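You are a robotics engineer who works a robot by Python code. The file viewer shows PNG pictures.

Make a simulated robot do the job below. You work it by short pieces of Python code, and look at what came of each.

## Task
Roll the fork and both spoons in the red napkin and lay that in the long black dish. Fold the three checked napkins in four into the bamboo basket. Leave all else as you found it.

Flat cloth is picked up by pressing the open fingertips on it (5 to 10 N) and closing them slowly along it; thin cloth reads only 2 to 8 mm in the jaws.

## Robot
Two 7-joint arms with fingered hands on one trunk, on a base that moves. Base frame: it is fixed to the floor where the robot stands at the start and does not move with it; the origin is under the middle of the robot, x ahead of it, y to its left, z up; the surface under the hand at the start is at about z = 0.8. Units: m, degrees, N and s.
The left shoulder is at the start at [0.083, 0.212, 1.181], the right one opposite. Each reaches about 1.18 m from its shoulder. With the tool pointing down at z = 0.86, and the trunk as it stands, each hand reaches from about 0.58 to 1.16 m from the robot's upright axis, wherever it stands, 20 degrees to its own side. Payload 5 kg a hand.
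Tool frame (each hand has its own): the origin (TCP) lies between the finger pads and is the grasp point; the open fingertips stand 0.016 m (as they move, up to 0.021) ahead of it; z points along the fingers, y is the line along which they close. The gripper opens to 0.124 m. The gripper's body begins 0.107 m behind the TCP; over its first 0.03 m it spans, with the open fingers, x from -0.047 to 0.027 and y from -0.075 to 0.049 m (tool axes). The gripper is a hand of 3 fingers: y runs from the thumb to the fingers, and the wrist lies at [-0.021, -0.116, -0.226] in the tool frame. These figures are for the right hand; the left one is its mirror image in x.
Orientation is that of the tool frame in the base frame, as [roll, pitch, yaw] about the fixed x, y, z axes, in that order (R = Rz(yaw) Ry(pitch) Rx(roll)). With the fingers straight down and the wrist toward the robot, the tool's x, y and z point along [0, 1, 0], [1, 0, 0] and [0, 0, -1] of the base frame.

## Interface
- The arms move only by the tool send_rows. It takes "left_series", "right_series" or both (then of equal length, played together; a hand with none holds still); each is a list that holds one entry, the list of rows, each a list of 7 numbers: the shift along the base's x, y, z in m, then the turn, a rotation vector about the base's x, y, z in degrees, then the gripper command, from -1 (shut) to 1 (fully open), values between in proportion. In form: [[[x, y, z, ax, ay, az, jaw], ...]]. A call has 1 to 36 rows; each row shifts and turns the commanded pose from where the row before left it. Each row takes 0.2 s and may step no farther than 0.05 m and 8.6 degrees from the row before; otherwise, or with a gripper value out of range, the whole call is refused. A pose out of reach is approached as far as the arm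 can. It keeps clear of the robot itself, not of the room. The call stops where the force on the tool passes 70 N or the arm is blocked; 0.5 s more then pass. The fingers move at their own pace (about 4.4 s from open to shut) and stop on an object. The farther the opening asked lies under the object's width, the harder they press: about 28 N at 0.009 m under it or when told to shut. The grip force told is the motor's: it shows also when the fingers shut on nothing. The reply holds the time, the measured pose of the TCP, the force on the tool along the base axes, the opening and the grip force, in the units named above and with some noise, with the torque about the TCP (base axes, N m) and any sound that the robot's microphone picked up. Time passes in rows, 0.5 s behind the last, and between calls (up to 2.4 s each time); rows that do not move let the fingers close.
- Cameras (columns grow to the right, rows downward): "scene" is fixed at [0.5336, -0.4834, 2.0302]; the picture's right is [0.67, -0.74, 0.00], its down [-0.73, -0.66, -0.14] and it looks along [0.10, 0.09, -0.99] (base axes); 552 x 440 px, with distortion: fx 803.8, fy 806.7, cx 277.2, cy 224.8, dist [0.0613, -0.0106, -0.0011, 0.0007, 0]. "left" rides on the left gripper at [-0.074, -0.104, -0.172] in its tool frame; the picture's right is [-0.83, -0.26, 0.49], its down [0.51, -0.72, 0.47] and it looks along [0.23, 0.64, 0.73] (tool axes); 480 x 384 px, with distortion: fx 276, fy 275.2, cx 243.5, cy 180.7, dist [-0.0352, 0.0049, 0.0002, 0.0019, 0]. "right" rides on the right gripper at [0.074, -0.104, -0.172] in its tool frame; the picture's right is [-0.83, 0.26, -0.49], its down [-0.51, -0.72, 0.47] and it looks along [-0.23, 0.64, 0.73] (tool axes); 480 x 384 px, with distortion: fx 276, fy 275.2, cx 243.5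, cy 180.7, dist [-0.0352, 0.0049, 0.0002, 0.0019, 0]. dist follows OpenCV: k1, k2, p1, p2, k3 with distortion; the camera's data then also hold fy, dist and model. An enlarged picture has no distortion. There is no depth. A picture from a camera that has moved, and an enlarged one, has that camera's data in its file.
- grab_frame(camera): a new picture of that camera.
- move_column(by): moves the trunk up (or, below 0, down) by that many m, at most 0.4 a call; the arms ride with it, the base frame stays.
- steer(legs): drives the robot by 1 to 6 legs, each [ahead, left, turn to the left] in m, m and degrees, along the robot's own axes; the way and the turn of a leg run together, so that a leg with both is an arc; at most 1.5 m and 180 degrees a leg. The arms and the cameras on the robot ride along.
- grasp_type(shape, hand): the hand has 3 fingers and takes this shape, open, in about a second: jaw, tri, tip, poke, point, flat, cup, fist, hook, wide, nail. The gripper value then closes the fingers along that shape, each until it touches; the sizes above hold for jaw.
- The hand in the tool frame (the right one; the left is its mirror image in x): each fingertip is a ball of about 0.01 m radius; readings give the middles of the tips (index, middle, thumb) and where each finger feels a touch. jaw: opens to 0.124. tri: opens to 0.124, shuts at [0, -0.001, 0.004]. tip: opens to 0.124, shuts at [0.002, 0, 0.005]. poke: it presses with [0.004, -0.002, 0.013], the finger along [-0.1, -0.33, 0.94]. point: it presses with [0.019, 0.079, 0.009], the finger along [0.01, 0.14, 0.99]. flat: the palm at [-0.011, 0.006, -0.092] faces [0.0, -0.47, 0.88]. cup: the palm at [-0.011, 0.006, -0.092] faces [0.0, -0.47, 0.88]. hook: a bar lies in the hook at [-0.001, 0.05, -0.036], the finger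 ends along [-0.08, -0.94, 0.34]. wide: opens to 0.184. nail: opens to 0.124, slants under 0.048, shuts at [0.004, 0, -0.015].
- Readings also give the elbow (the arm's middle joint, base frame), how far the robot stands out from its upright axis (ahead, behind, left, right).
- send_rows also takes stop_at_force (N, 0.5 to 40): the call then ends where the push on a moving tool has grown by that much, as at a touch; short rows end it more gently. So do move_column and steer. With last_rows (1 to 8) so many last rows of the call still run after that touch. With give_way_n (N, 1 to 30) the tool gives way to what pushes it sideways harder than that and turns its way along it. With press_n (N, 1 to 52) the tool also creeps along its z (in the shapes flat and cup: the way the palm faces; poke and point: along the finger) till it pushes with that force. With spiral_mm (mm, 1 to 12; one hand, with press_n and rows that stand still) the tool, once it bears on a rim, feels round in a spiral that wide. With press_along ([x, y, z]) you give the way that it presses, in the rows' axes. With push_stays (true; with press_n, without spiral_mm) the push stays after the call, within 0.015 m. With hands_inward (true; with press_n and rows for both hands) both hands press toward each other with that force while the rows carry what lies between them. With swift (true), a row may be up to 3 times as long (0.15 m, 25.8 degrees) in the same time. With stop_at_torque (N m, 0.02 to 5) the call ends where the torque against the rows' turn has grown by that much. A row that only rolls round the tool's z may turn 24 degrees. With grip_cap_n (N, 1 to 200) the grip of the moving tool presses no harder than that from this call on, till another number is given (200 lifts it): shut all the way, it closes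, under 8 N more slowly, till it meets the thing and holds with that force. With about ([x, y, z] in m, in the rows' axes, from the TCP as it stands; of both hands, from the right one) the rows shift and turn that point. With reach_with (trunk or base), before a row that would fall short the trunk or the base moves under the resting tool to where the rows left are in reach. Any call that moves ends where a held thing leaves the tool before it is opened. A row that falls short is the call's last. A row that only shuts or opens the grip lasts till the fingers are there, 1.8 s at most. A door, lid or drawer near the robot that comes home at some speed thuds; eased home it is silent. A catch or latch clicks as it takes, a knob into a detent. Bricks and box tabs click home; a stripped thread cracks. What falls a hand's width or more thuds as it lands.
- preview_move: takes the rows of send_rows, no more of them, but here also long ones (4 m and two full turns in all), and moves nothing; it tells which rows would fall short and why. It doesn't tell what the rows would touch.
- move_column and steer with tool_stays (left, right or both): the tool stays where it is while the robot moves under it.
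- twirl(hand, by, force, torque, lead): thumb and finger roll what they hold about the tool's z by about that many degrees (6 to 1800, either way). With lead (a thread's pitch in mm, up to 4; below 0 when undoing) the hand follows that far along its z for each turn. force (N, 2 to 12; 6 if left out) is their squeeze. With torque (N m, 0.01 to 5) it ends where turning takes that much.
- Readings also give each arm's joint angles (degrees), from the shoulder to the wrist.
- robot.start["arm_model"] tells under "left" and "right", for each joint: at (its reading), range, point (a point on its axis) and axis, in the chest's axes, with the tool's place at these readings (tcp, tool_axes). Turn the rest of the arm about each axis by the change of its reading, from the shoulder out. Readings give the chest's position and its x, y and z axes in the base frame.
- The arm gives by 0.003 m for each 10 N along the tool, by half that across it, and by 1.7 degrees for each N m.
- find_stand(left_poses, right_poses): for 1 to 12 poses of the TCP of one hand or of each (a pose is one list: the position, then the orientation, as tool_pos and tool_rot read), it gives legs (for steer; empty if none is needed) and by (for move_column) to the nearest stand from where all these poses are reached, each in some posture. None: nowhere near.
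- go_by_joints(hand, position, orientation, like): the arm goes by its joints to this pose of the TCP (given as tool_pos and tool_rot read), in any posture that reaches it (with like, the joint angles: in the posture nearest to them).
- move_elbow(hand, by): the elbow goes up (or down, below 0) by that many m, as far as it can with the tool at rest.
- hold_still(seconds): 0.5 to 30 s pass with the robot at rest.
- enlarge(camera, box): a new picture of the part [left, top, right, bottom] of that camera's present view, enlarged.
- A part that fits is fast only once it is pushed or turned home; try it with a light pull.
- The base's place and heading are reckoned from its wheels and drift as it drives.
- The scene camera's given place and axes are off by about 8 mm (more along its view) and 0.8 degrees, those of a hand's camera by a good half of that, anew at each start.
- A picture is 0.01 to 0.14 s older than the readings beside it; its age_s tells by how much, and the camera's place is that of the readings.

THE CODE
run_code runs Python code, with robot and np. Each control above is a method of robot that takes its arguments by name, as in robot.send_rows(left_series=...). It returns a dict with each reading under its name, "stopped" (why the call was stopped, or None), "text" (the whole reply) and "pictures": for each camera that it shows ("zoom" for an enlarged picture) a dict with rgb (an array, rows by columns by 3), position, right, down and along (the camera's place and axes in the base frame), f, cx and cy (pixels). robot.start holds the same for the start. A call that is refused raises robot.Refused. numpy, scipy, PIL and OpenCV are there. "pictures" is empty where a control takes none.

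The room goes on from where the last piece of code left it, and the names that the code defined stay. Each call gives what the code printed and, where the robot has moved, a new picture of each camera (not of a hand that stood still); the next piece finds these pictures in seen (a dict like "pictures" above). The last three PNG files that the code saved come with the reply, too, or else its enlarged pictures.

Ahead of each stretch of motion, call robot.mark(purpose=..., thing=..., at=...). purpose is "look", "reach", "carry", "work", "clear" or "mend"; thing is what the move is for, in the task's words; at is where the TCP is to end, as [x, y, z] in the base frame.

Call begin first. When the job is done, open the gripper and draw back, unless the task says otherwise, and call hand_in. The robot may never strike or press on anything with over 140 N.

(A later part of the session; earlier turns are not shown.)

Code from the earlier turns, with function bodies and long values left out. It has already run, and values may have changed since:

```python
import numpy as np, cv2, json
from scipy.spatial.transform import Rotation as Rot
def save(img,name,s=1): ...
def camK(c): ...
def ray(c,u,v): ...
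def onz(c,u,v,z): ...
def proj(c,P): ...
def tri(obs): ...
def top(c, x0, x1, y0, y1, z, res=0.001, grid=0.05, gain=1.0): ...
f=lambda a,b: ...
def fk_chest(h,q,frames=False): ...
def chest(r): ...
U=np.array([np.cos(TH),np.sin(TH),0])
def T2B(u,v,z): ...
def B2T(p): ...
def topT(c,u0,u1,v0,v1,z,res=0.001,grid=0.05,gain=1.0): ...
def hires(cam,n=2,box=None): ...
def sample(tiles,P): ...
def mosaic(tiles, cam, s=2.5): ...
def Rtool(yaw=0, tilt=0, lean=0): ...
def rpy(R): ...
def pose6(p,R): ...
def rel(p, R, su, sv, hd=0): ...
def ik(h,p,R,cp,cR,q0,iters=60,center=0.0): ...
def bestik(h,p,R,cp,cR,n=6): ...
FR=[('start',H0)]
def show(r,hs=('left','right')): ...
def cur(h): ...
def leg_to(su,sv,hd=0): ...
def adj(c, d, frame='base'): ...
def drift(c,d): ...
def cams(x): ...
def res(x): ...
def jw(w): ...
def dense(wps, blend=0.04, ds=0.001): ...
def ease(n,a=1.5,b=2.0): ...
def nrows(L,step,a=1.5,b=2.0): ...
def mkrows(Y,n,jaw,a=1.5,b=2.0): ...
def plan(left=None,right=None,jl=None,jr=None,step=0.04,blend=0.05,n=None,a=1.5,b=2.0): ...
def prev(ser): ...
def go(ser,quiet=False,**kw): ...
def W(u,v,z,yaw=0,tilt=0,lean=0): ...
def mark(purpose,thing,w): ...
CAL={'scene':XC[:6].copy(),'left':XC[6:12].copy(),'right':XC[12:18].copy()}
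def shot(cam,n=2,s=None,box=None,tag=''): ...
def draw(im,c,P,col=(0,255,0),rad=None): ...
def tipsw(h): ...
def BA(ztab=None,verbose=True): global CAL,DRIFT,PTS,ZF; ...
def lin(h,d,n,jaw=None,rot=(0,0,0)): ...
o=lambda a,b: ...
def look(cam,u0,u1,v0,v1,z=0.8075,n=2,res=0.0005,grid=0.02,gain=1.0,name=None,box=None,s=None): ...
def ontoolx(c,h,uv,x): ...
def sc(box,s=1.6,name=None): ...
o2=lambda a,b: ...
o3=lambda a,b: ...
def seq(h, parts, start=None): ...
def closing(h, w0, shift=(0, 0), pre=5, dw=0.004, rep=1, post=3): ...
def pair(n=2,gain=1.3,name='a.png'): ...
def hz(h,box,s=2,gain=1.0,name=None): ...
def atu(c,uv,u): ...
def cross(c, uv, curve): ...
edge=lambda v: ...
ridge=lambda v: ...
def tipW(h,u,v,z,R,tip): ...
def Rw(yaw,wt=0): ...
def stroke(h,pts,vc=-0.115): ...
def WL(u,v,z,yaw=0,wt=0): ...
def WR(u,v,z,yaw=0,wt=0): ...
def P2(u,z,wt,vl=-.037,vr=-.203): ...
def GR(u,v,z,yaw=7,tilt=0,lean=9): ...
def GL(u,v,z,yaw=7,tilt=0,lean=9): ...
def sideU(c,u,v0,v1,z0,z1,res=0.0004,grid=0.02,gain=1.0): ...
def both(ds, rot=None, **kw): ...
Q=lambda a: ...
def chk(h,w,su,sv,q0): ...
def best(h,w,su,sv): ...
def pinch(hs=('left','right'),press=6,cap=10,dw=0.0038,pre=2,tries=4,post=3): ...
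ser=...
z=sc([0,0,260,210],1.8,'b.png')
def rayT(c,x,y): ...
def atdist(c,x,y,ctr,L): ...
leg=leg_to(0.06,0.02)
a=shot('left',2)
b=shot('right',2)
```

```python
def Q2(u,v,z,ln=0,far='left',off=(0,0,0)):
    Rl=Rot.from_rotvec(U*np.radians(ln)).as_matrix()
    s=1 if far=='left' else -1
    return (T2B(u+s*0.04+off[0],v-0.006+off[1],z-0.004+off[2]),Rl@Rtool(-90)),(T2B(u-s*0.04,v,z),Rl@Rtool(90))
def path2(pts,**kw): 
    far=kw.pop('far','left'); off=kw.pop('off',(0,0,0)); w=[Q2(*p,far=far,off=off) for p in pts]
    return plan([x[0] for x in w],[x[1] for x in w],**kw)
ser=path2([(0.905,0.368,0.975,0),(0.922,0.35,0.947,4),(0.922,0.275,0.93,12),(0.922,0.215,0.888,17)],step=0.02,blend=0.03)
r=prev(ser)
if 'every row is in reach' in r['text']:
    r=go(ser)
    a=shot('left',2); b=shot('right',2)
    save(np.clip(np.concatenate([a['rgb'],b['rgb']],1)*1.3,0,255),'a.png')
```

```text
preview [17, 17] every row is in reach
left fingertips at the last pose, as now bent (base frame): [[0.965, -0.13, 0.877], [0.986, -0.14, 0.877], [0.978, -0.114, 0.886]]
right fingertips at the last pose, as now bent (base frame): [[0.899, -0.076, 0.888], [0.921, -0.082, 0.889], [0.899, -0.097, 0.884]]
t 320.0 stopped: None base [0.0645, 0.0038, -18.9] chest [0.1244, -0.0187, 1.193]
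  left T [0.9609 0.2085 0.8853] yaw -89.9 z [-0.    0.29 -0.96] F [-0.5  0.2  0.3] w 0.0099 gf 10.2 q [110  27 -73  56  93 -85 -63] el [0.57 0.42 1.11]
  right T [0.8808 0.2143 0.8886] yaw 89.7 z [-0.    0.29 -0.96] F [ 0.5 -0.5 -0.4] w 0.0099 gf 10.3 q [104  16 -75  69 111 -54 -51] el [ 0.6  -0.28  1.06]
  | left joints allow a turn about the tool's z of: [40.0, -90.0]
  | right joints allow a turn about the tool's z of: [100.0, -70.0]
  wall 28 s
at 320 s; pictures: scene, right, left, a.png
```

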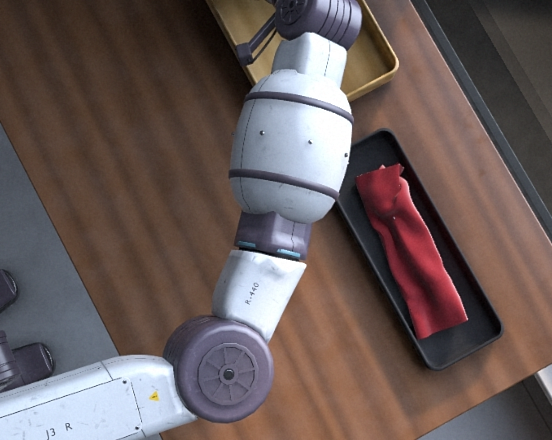

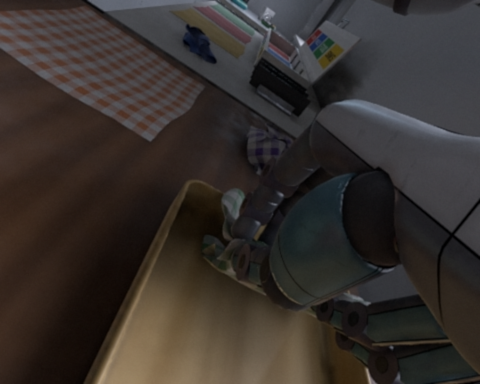

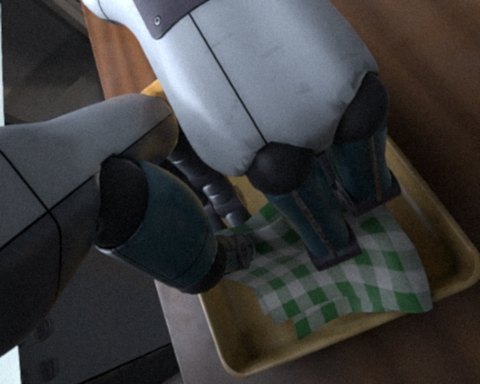

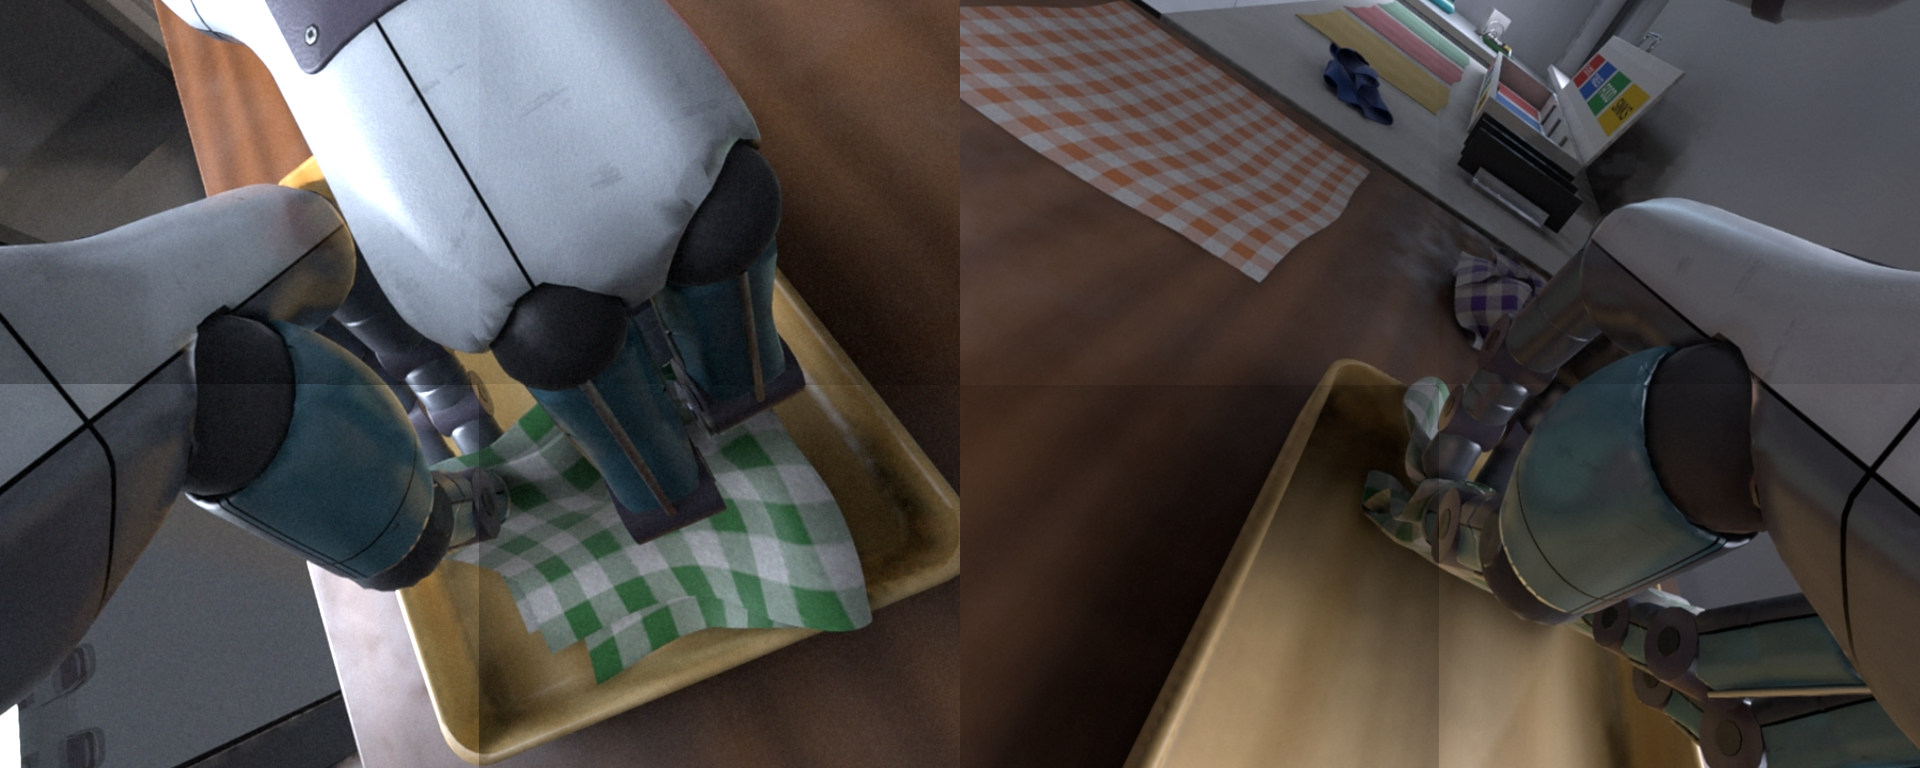

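```python
ser=path2([(0.922,0.185,0.86,18),(0.922,0.162,0.838,18)],step=0.008,blend=0.02)
r=go(ser,stop_at_force=5)
a=shot('left',2); b=shot('right',2)
save(np.clip(np.concatenate([a['rgb'],b['rgb']*1.3],1)*1.3,0,255),'a.png')
```

```text
t 323.6 stopped: None base [0.0645, 0.0038, -18.9] chest [0.1247, -0.0184, 1.1916]
  left T [0.9625 0.1556 0.8336] yaw -90.2 z [ 0.    0.31 -0.95] F [-0.4  0.3  0.5] w 0.0099 gf 9.5 q [108  23 -75  55  91 -81 -61] el [0.58 0.39 1.09]
  right T [0.8826 0.1626 0.8389] yaw 90.3 z [-0.    0.31 -0.95] F [ 0.5 -0.6 -0.3] w 0.0099 gf 9.9 q [100  20 -73  69 112 -55 -58] el [ 0.58 -0.31  1.02]
  | left joints allow a turn about the tool's z of: [40.0, -90.0]
  | right joints allow a turn about the tool's z of: [30.0, -80.0]
  wall 28 s
at 324 s; pictures: scene, right, left, a.png
```

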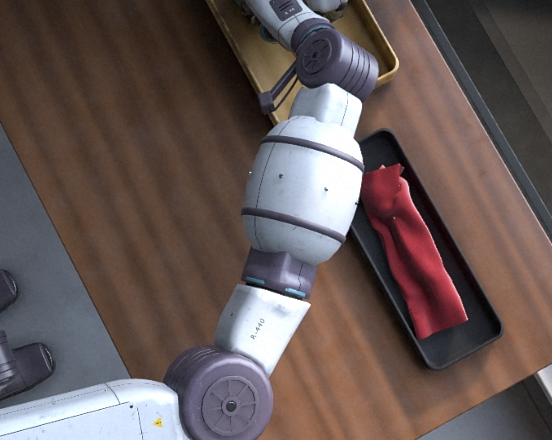

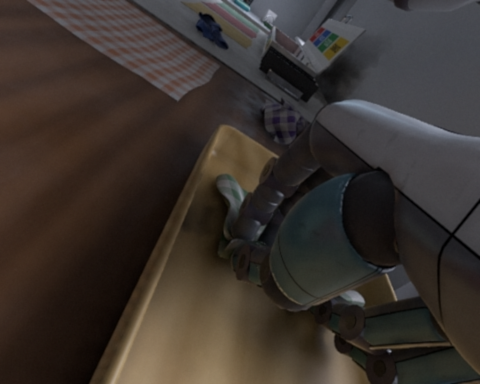

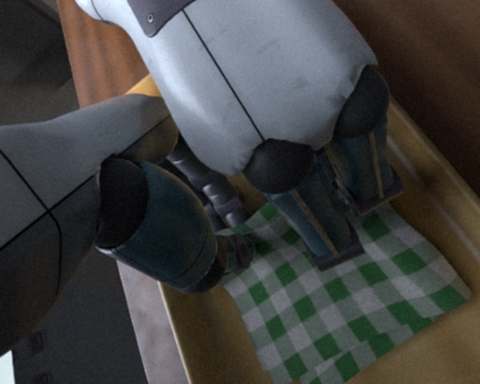

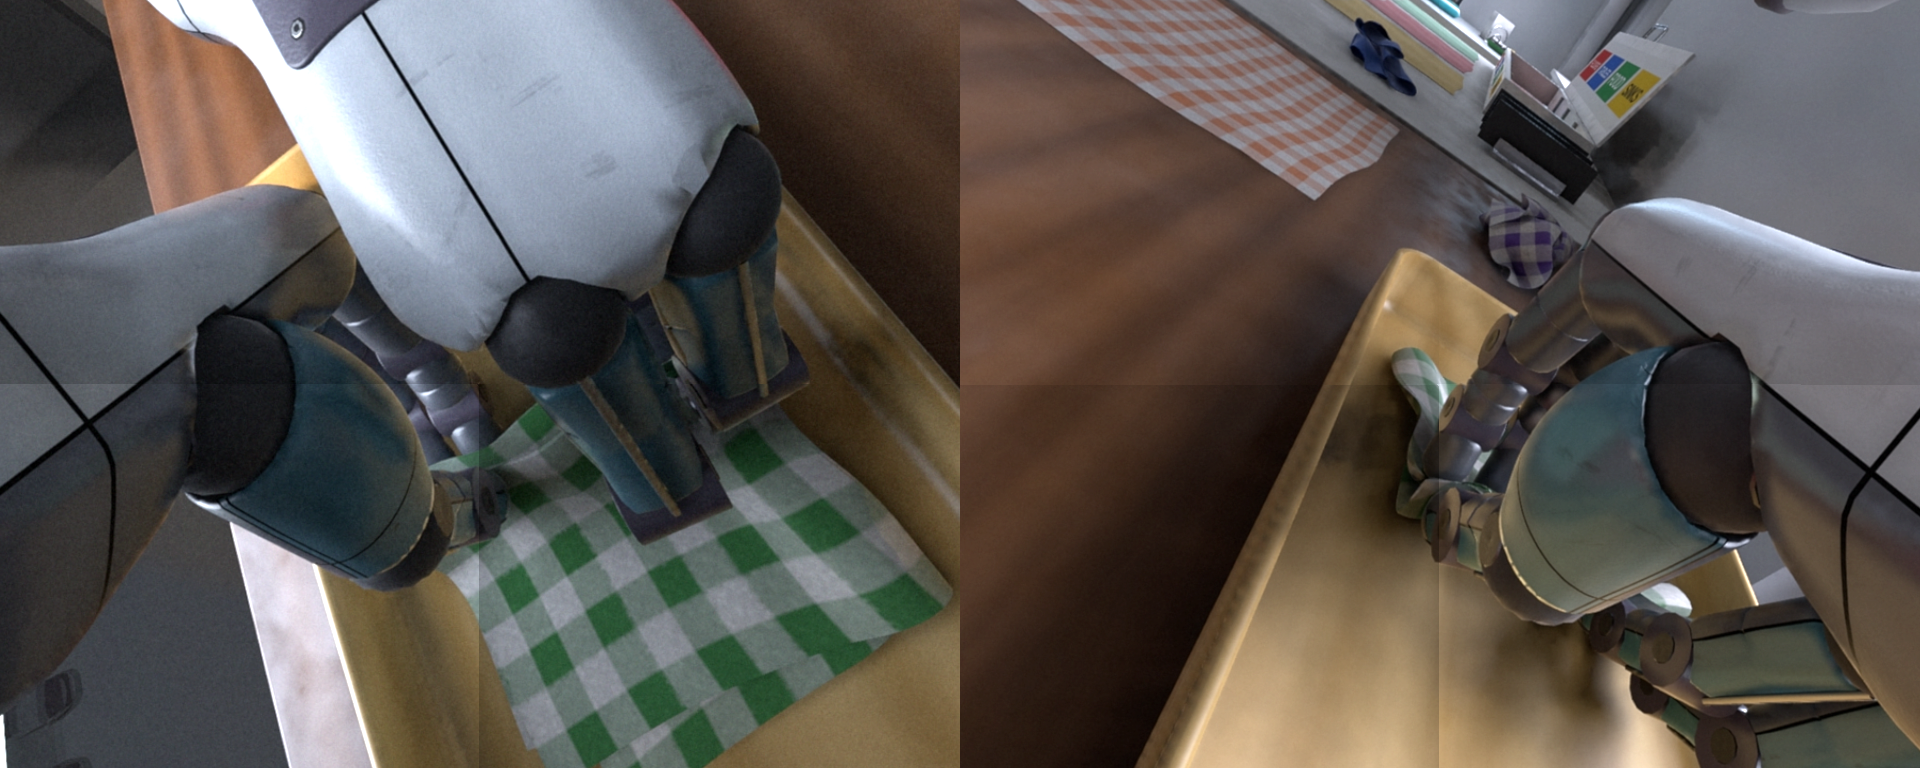

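```python
mark('clear','green checked napkin',W(0.88,0.12,0.92))
def seq2(parts,far='left',off=(0,0,0)):
    ser={}
    for k,h in enumerate(('left','right')):
        ser[h+'_series']=[seq(h,[([Q2(*p,far=far,off=off)[k]],j,n) for p,j,n in parts])]
    return ser
ser=seq2([((0.922,0.158,0.839,15),jw(0.03),3),((0.922,0.140,0.840,5),jw(0.03),3),((0.922,0.116,0.841,0),jw(0.03),3),((0.922,0.114,0.875,0),jw(0.035),3),((0.918,0.125,0.925,0),jw(0.04),3)])
r=go(ser)
a=shot('left',2); b=shot('right',2)
save(np.clip(np.concatenate([a['rgb'],b['rgb']*1.3],1)*1.3,0,255),'a.png')
save(topT(a,0.80,1.06,-0.04,0.34,0.815,res=0.0004,grid=0.02,gain=1.3),'b.png')
```

```text
t 327.2 stopped: None base [0.0645, 0.0038, -18.9] chest [0.1244, -0.0182, 1.1918]
  left T [0.958  0.1203 0.9212] yaw -89.9 z [-0.  0. -1.] F [ 0.   0.2 -0.3] w 0.0397 gf 0.1 q [108  26 -67  58 103 -80 -62] el [0.58 0.41 1.1 ]
  right T [0.8774 0.1248 0.9244] yaw 90.0 z [ 0.  0. -1.] F [-0.3  0.1  0.1] w 0.0387 gf 0.1 q [113  20 -81  73 105 -65 -42] el [ 0.6  -0.32  1.12]
  | left joints allow a turn about the tool's z of: [50.0, -90.0]
  | right joints allow a turn about the tool's z of: [110.0, -80.0]
  wall 17 s
at 327 s; pictures: scene, right, left, a.png, b.png
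```

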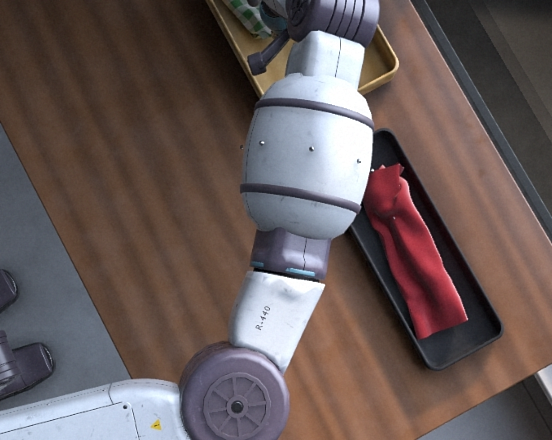

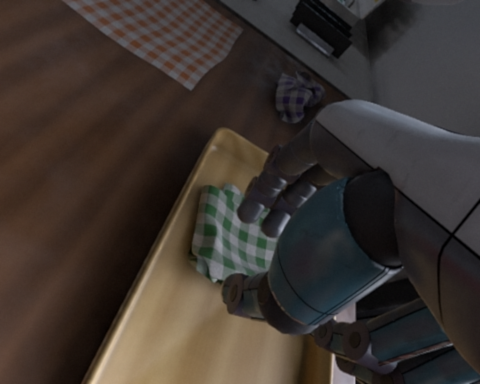

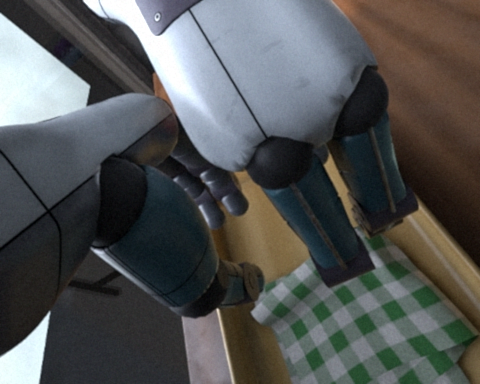

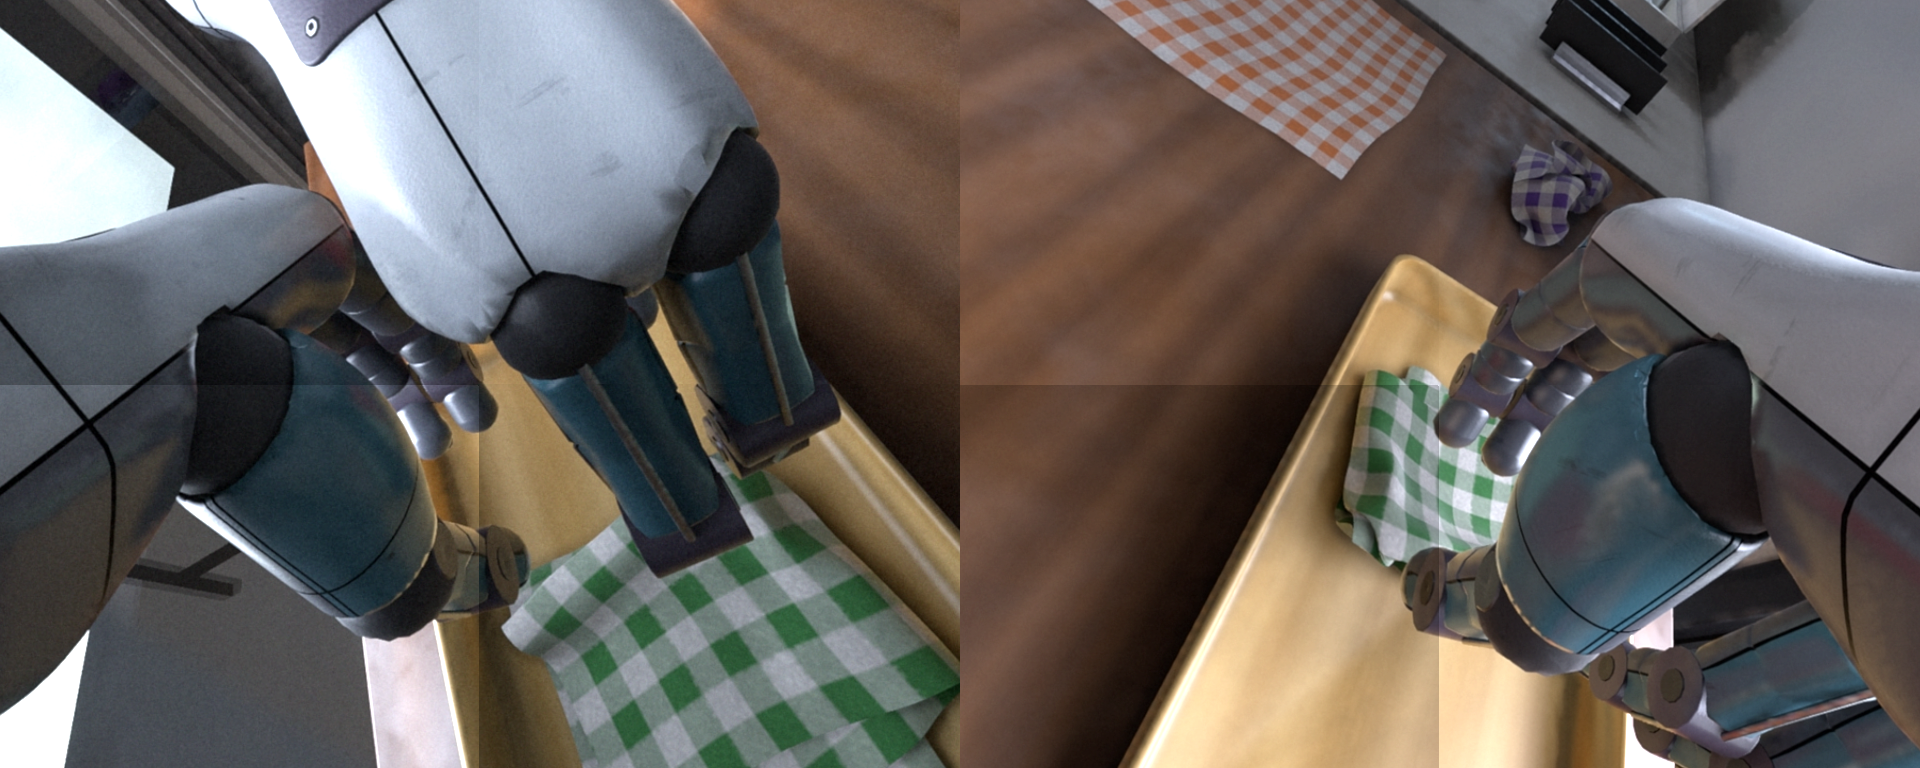

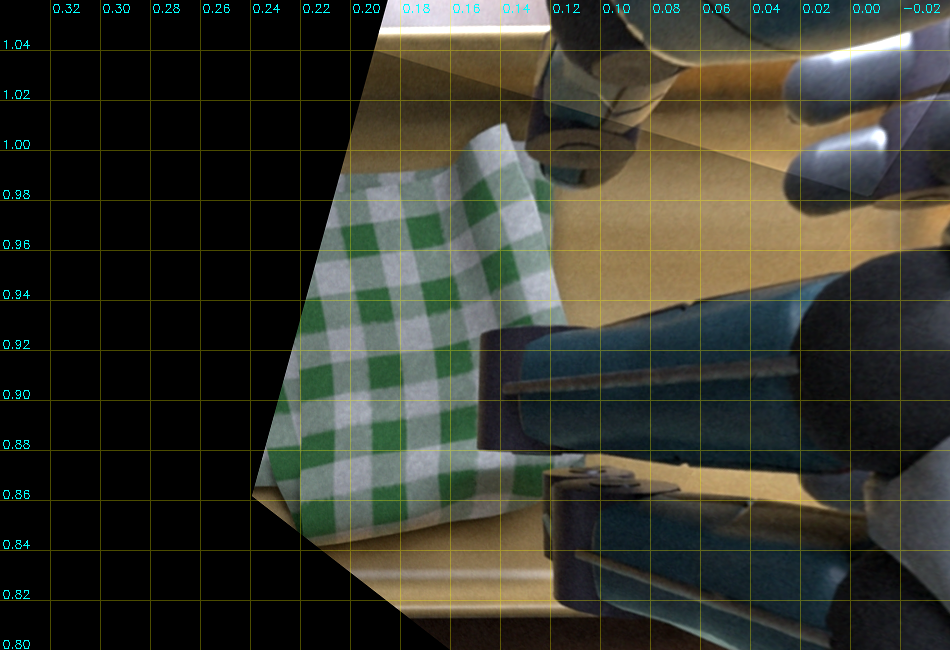

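```python
cs=[f for f in FR if 'right' in f[1] and len(f)>2 and abs(f[2]['time_s']-314.4)<0.1]
c=adj(cs[-1][1]['right'],CAL['right'],'cam')
save(np.concatenate([topT(c,0.42,1.12,0.3,0.8,0.8075,res=0.0007,grid=0.05,gain=1.8),topT(b,0.42,1.12,0.3,0.8,0.82,res=0.0007,grid=0.05,gain=1.8)],1),'a.png')
z=hz('right',[255,50,345,135],2.2,2.2,'b.png')
Q0L=np.array([97,41,-73,107,44,-67,62.]); Q0R=np.array([84,35,-56,108,37,-76,54.])
def best0(h,w,su,sv):
    q,e,m=chk(h,w,su,sv,Q0L if h=='left' else Q0R); return -e*1000 if e>0.002 else m
for su,sv in ((0.03,0.25),(0.05,0.25),(0.05,0.2),(0.05,0.3),(0.03,0.3),(0.04,0.15)):
    out=[]
    for h,yw,uo,v1 in (('left',-90,-0.04,0.635),('right',90,0.04,0.415)):
        ws=[W(0.70+uo,0.525,0.82,yw),W(0.70+uo,0.525,0.99,yw)]+[(T2B(0.922+uo,v_,z_),Rot.from_rotvec(U*np.radians(-ln)).as_matrix()@Rtool(yw)) for v_,z_,ln in ((-0.06,0.96,0),(0.0,0.94,12),(0.11,0.835,18))]
        out.append(h+' '+' '.join('%4.0f'%best0(h,w,su,sv) for w in (W(0.625,v1,0.82),W(0.625,v1,0.96)))+' / '+' '.join('%4.0f'%best(h,w,su,sv) for w in ws))
    print((su,sv),' | '.join(out))
```

```text
(0.03, 0.25) left   15   12 /   38   36   13   25   35 | right   17   22 /   30   30   20   24   31
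(0.05, 0.25) left   13   10 /   35   33   16   27   37 | right   15   21 /   31   31   21   25   32
(0.05, 0.2) left   16   13 /   38   35   22   32   41 | right   15   22 /   25   25   24   26   32
(0.05, 0.3) left   10    7 /   33   30    8   22   33 | right   16   18 /   36   36   19   24   31
(0.03, 0.3) left   12    9 /   36   34    3   19   31 | right   17   20 /   35   35   17   23   30
(0.04, 0.15) left   21   18 /   43   32   27   36   44 | right   16   22 /   19   19   25   27   33
at 327 s; pictures: a.png, b.png
```

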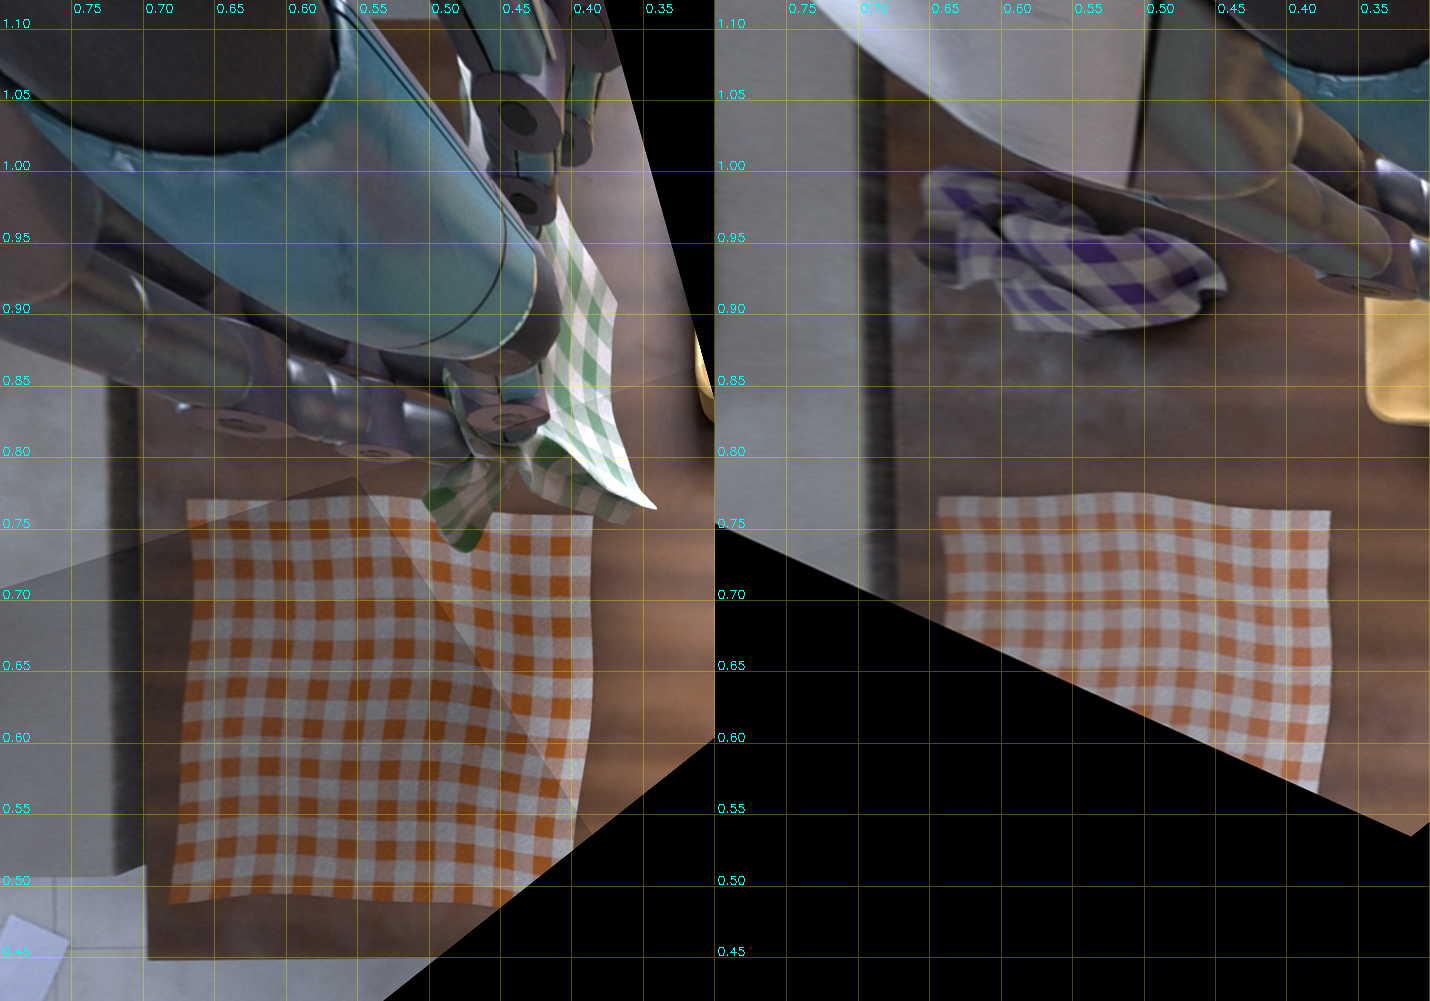

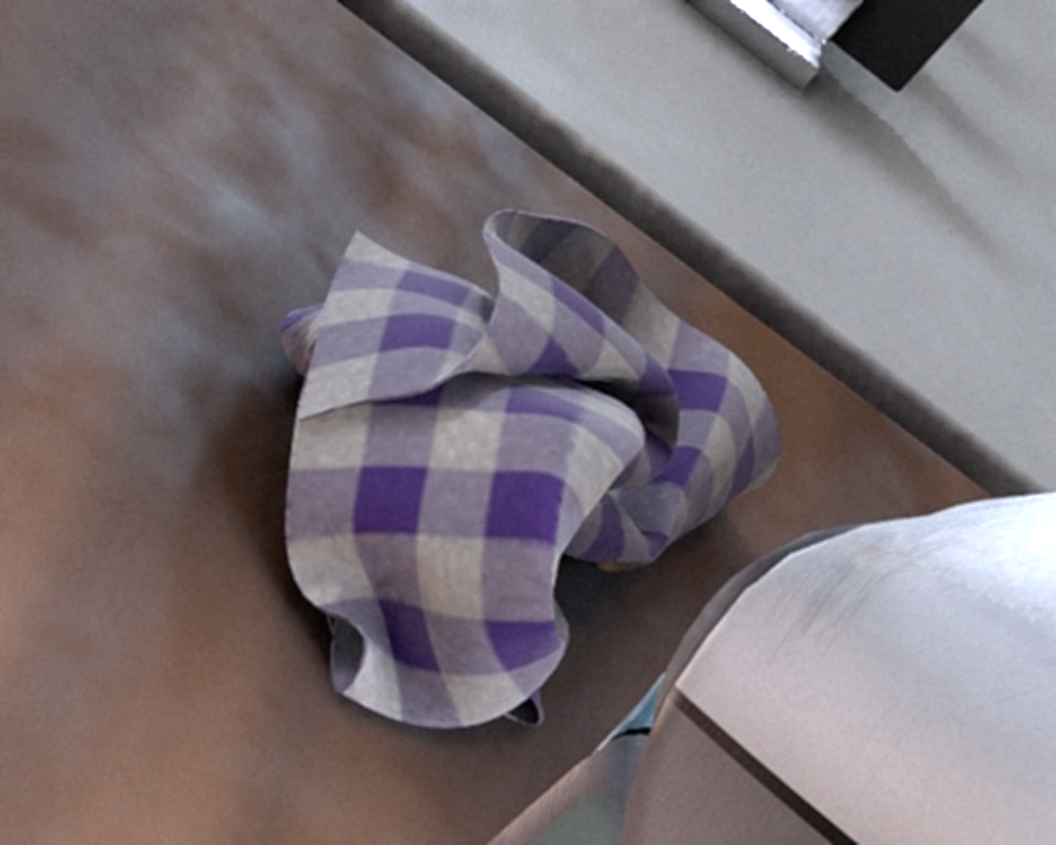

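```python
mark('reach','orange checked napkin',W(0.623,0.42,0.82))
leg=leg_to(0.04,0.21); print(leg)
r=show(robot.steer(legs=[leg]))
a=shot('left',2); b=shot('right',2)
save(np.clip(np.concatenate([a['rgb'],b['rgb']*1.3],1)*1.3,0,255),'a.png')
pl,_=cur('left'); pr,_=cur('right')
ser=plan([W(0.86,0.47,0.945,-60),W(0.627,0.635,0.90,0)],[W(0.76,0.32,0.945,55),W(0.623,0.42,0.903,0)],jl=jw(0.06),jr=jw(0.06),blend=0.08,step=0.046)
r=prev(ser)
```

```text
[-0.018768347821560147, 0.1850756017829918, -0.5]
t 330.0 stopped: None base [0.1076, 0.1889, -19.2] chest [0.1693, 0.166, 1.1917]
  left T [0.9392 0.3065 0.9211] yaw -90.0 z [-0.  0. -1.] F [0.  0.  0.2] w 0.04 gf 0.0 q [108  26 -67  58 103 -80 -62] el [0.56 0.6  1.1 ]
  right T [0.8589 0.3116 0.924 ] yaw 89.9 z [ 0.  0. -1.] F [-0.2  0.3  0.1] w 0.0387 gf 0.1 q [113  20 -81  73 105 -65 -42] el [ 0.58 -0.13  1.12]
preview [13, 13] every row is in reach
left fingertips at the last pose, as now bent (base frame): [[0.828, 0.373, 0.895], [0.836, 0.395, 0.895], [0.773, 0.401, 0.896]]
right fingertips at the last pose, as now bent (base frame): [[0.758, 0.187, 0.898], [0.749, 0.165, 0.898], [0.698, 0.199, 0.899]]
at 330 s; pictures: scene, right, left, a.png
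```

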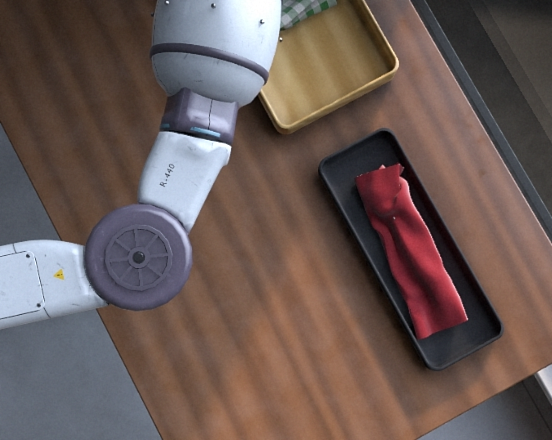

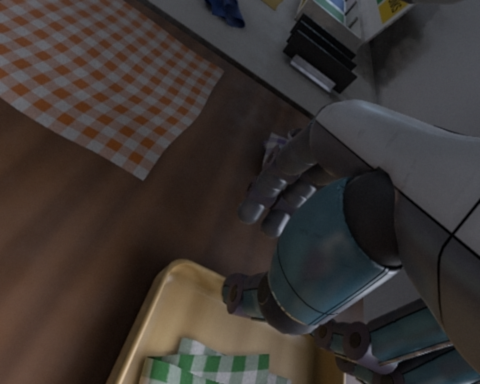

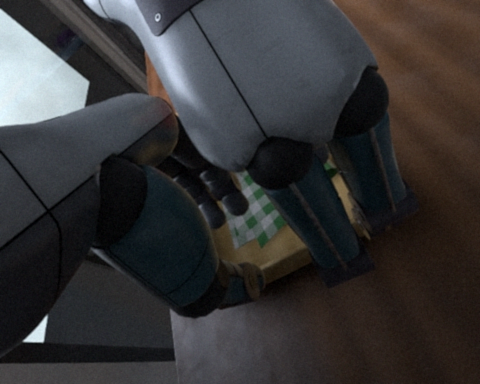

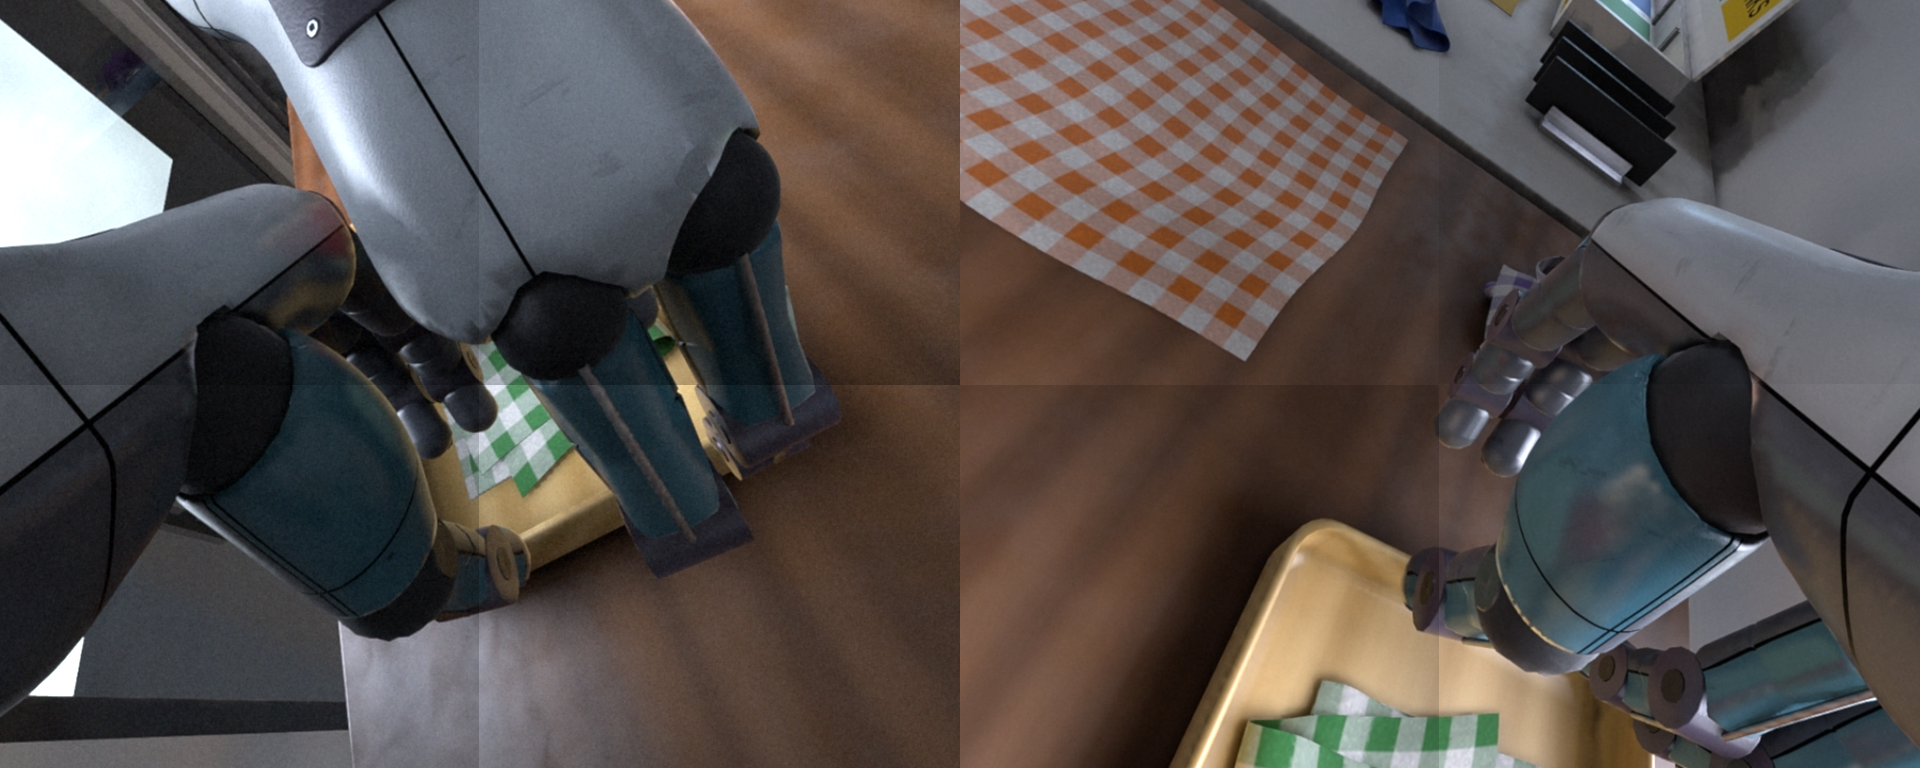

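```python
r=go(ser)
a=shot('left',2); b=shot('right',2)
save(np.concatenate([topT(a,0.46,1.06,0.3,0.75,0.8045,res=0.0006,grid=0.02,gain=1.5),topT(b,0.46,1.06,0.3,0.75,0.8075,res=0.0006,grid=0.02,gain=1.5)],1),'b.png')
z=sc([180,0,420,150],2.0,'a.png')
```

```text
t 333.3 stopped: None base [0.1076, 0.1888, -19.2] chest [0.1691, 0.1654, 1.1922]
  left T [0.6269 0.6343 0.9007] yaw -0.2 z [ 0. -0. -1.] F [ 0.  -0.1  0. ] w 0.0582 gf 0.2 q [ 90  91 -67 130  58 -56  49] el [0.15 0.9  1.18]
  right T [0.6228 0.4194 0.9035] yaw 0.0 z [-0.  0. -1.] F [-0.1  0.1 -0.1] w 0.0589 gf 0.1 q [116   9 -93 115  49 -99 104] el [ 0.6  -0.04  1.14]
  | left joints allow a turn about the tool's z of: [210.0, -120.0]
  | right joints allow a turn about the tool's z of: [70.0, -260.0]
  wall 3 s
at 333 s; pictures: scene, right, left, b.png, a.png
```

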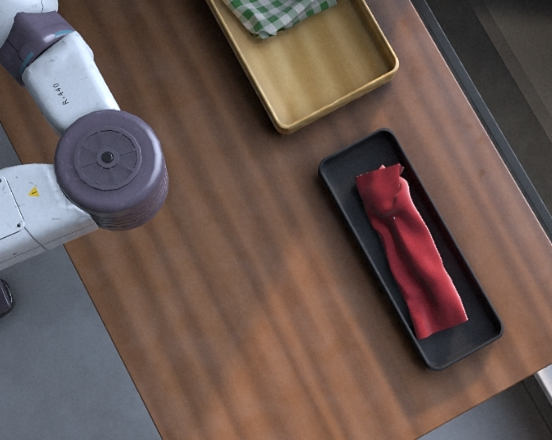

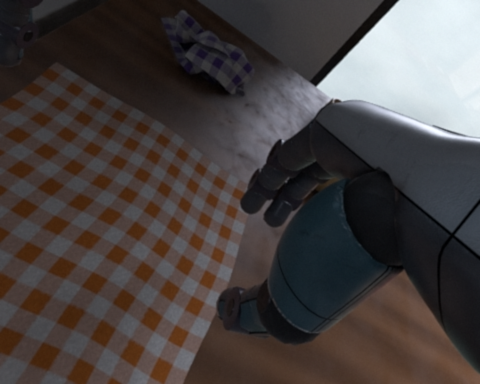

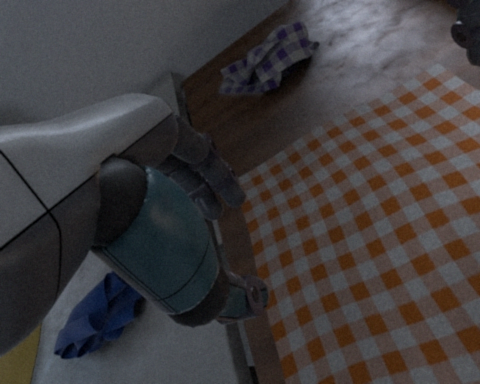

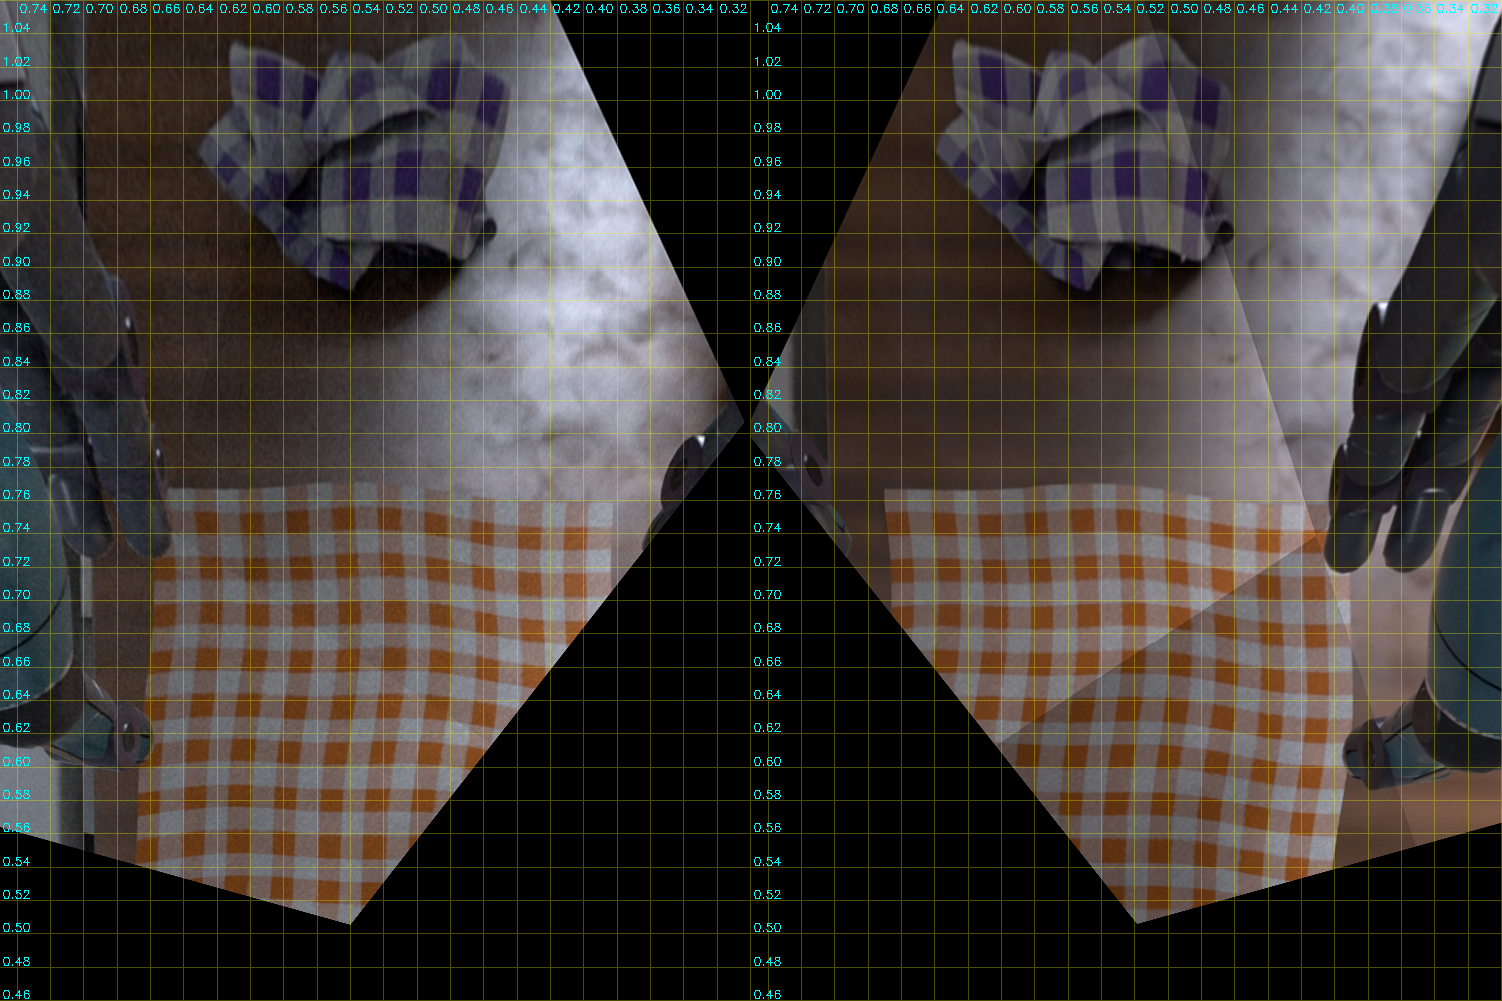

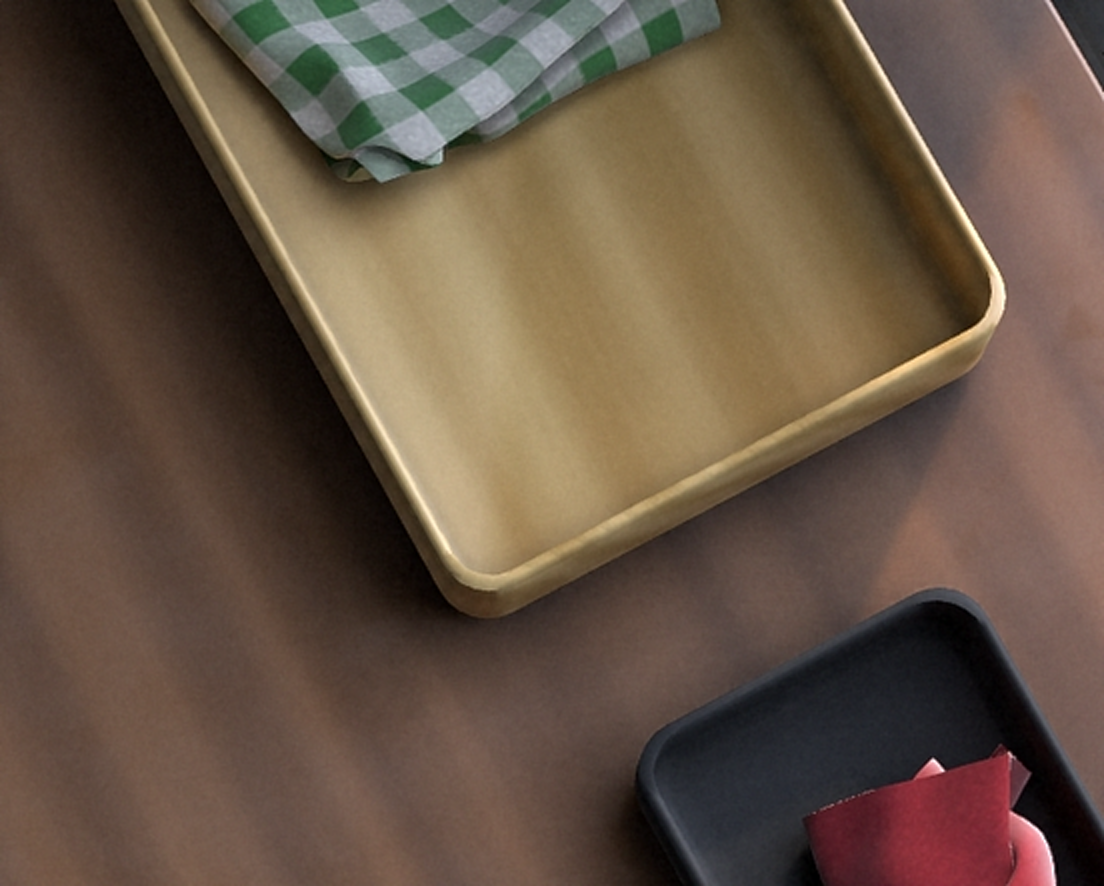

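```python
ser=plan([W(0.627,0.636,0.820,-2)],[W(0.619,0.421,0.8235,-2)],step=0.022,jl=jw(0.062),jr=jw(0.062))
r=go(ser)
r=pinch(press=7,pre=6,dw=0.0043,post=2)
a,b=pair(gain=1.8)
```

```text
t 334.8 stopped: None base [0.1076, 0.1889, -19.2] chest [0.1691, 0.1655, 1.1915]
  left T [0.6273 0.636  0.819 ] yaw -1.6 z [-0. -0. -1.] F [-0.2 -0.2  0.3] w 0.0608 gf 0.1 q [ 84  89 -72 127  49 -48  52] el [0.16 0.9  1.16]
  right T [0.6189 0.4216 0.8236] yaw -1.8 z [ 0. -0. -1.] F [-0.2  0.2  0.1] w 0.0608 gf 0.0 q [112   8 -99 113  42 -97 108] el [ 0.59 -0.03  1.1 ]
  | left joints allow a turn about the tool's z of: [210.0, -120.0]
  | right joints allow a turn about the tool's z of: [70.0, -260.0]
  wall 2 s
t 344.2 stopped: None base [0.1076, 0.1889, -19.2] chest [0.168, 0.1651, 1.1915]
  left T [0.628  0.6357 0.8139] yaw -2.0 z [ 0.01 -0.   -1.  ] F [ 2.  -0.2  7.3] w 0.0128 gf 9.8 q [ 83  89 -72 126  48 -47  52] el [0.16 0.9  1.16]
  right T [0.6192 0.4211 0.8181] yaw -1.9 z [ 0.01  0.   -1.  ] F [0.5 0.2 5.9] w 0.0096 gf 10.7 q [111   8 -98 112  41 -97 108] el [ 0.59 -0.03  1.09]
  | left_touch: [[-0.0134, 0.012, 0.0143], -, [-0.0053, -0.0112, 0.0145]]
  | left joints allow a turn about the tool's z of: [210.0, -120.0]
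  | right joints allow a turn about the tool's z of: [70.0, -260.0]
  wall 46 s
at 344 s; pictures: scene, right, left, a.png
```

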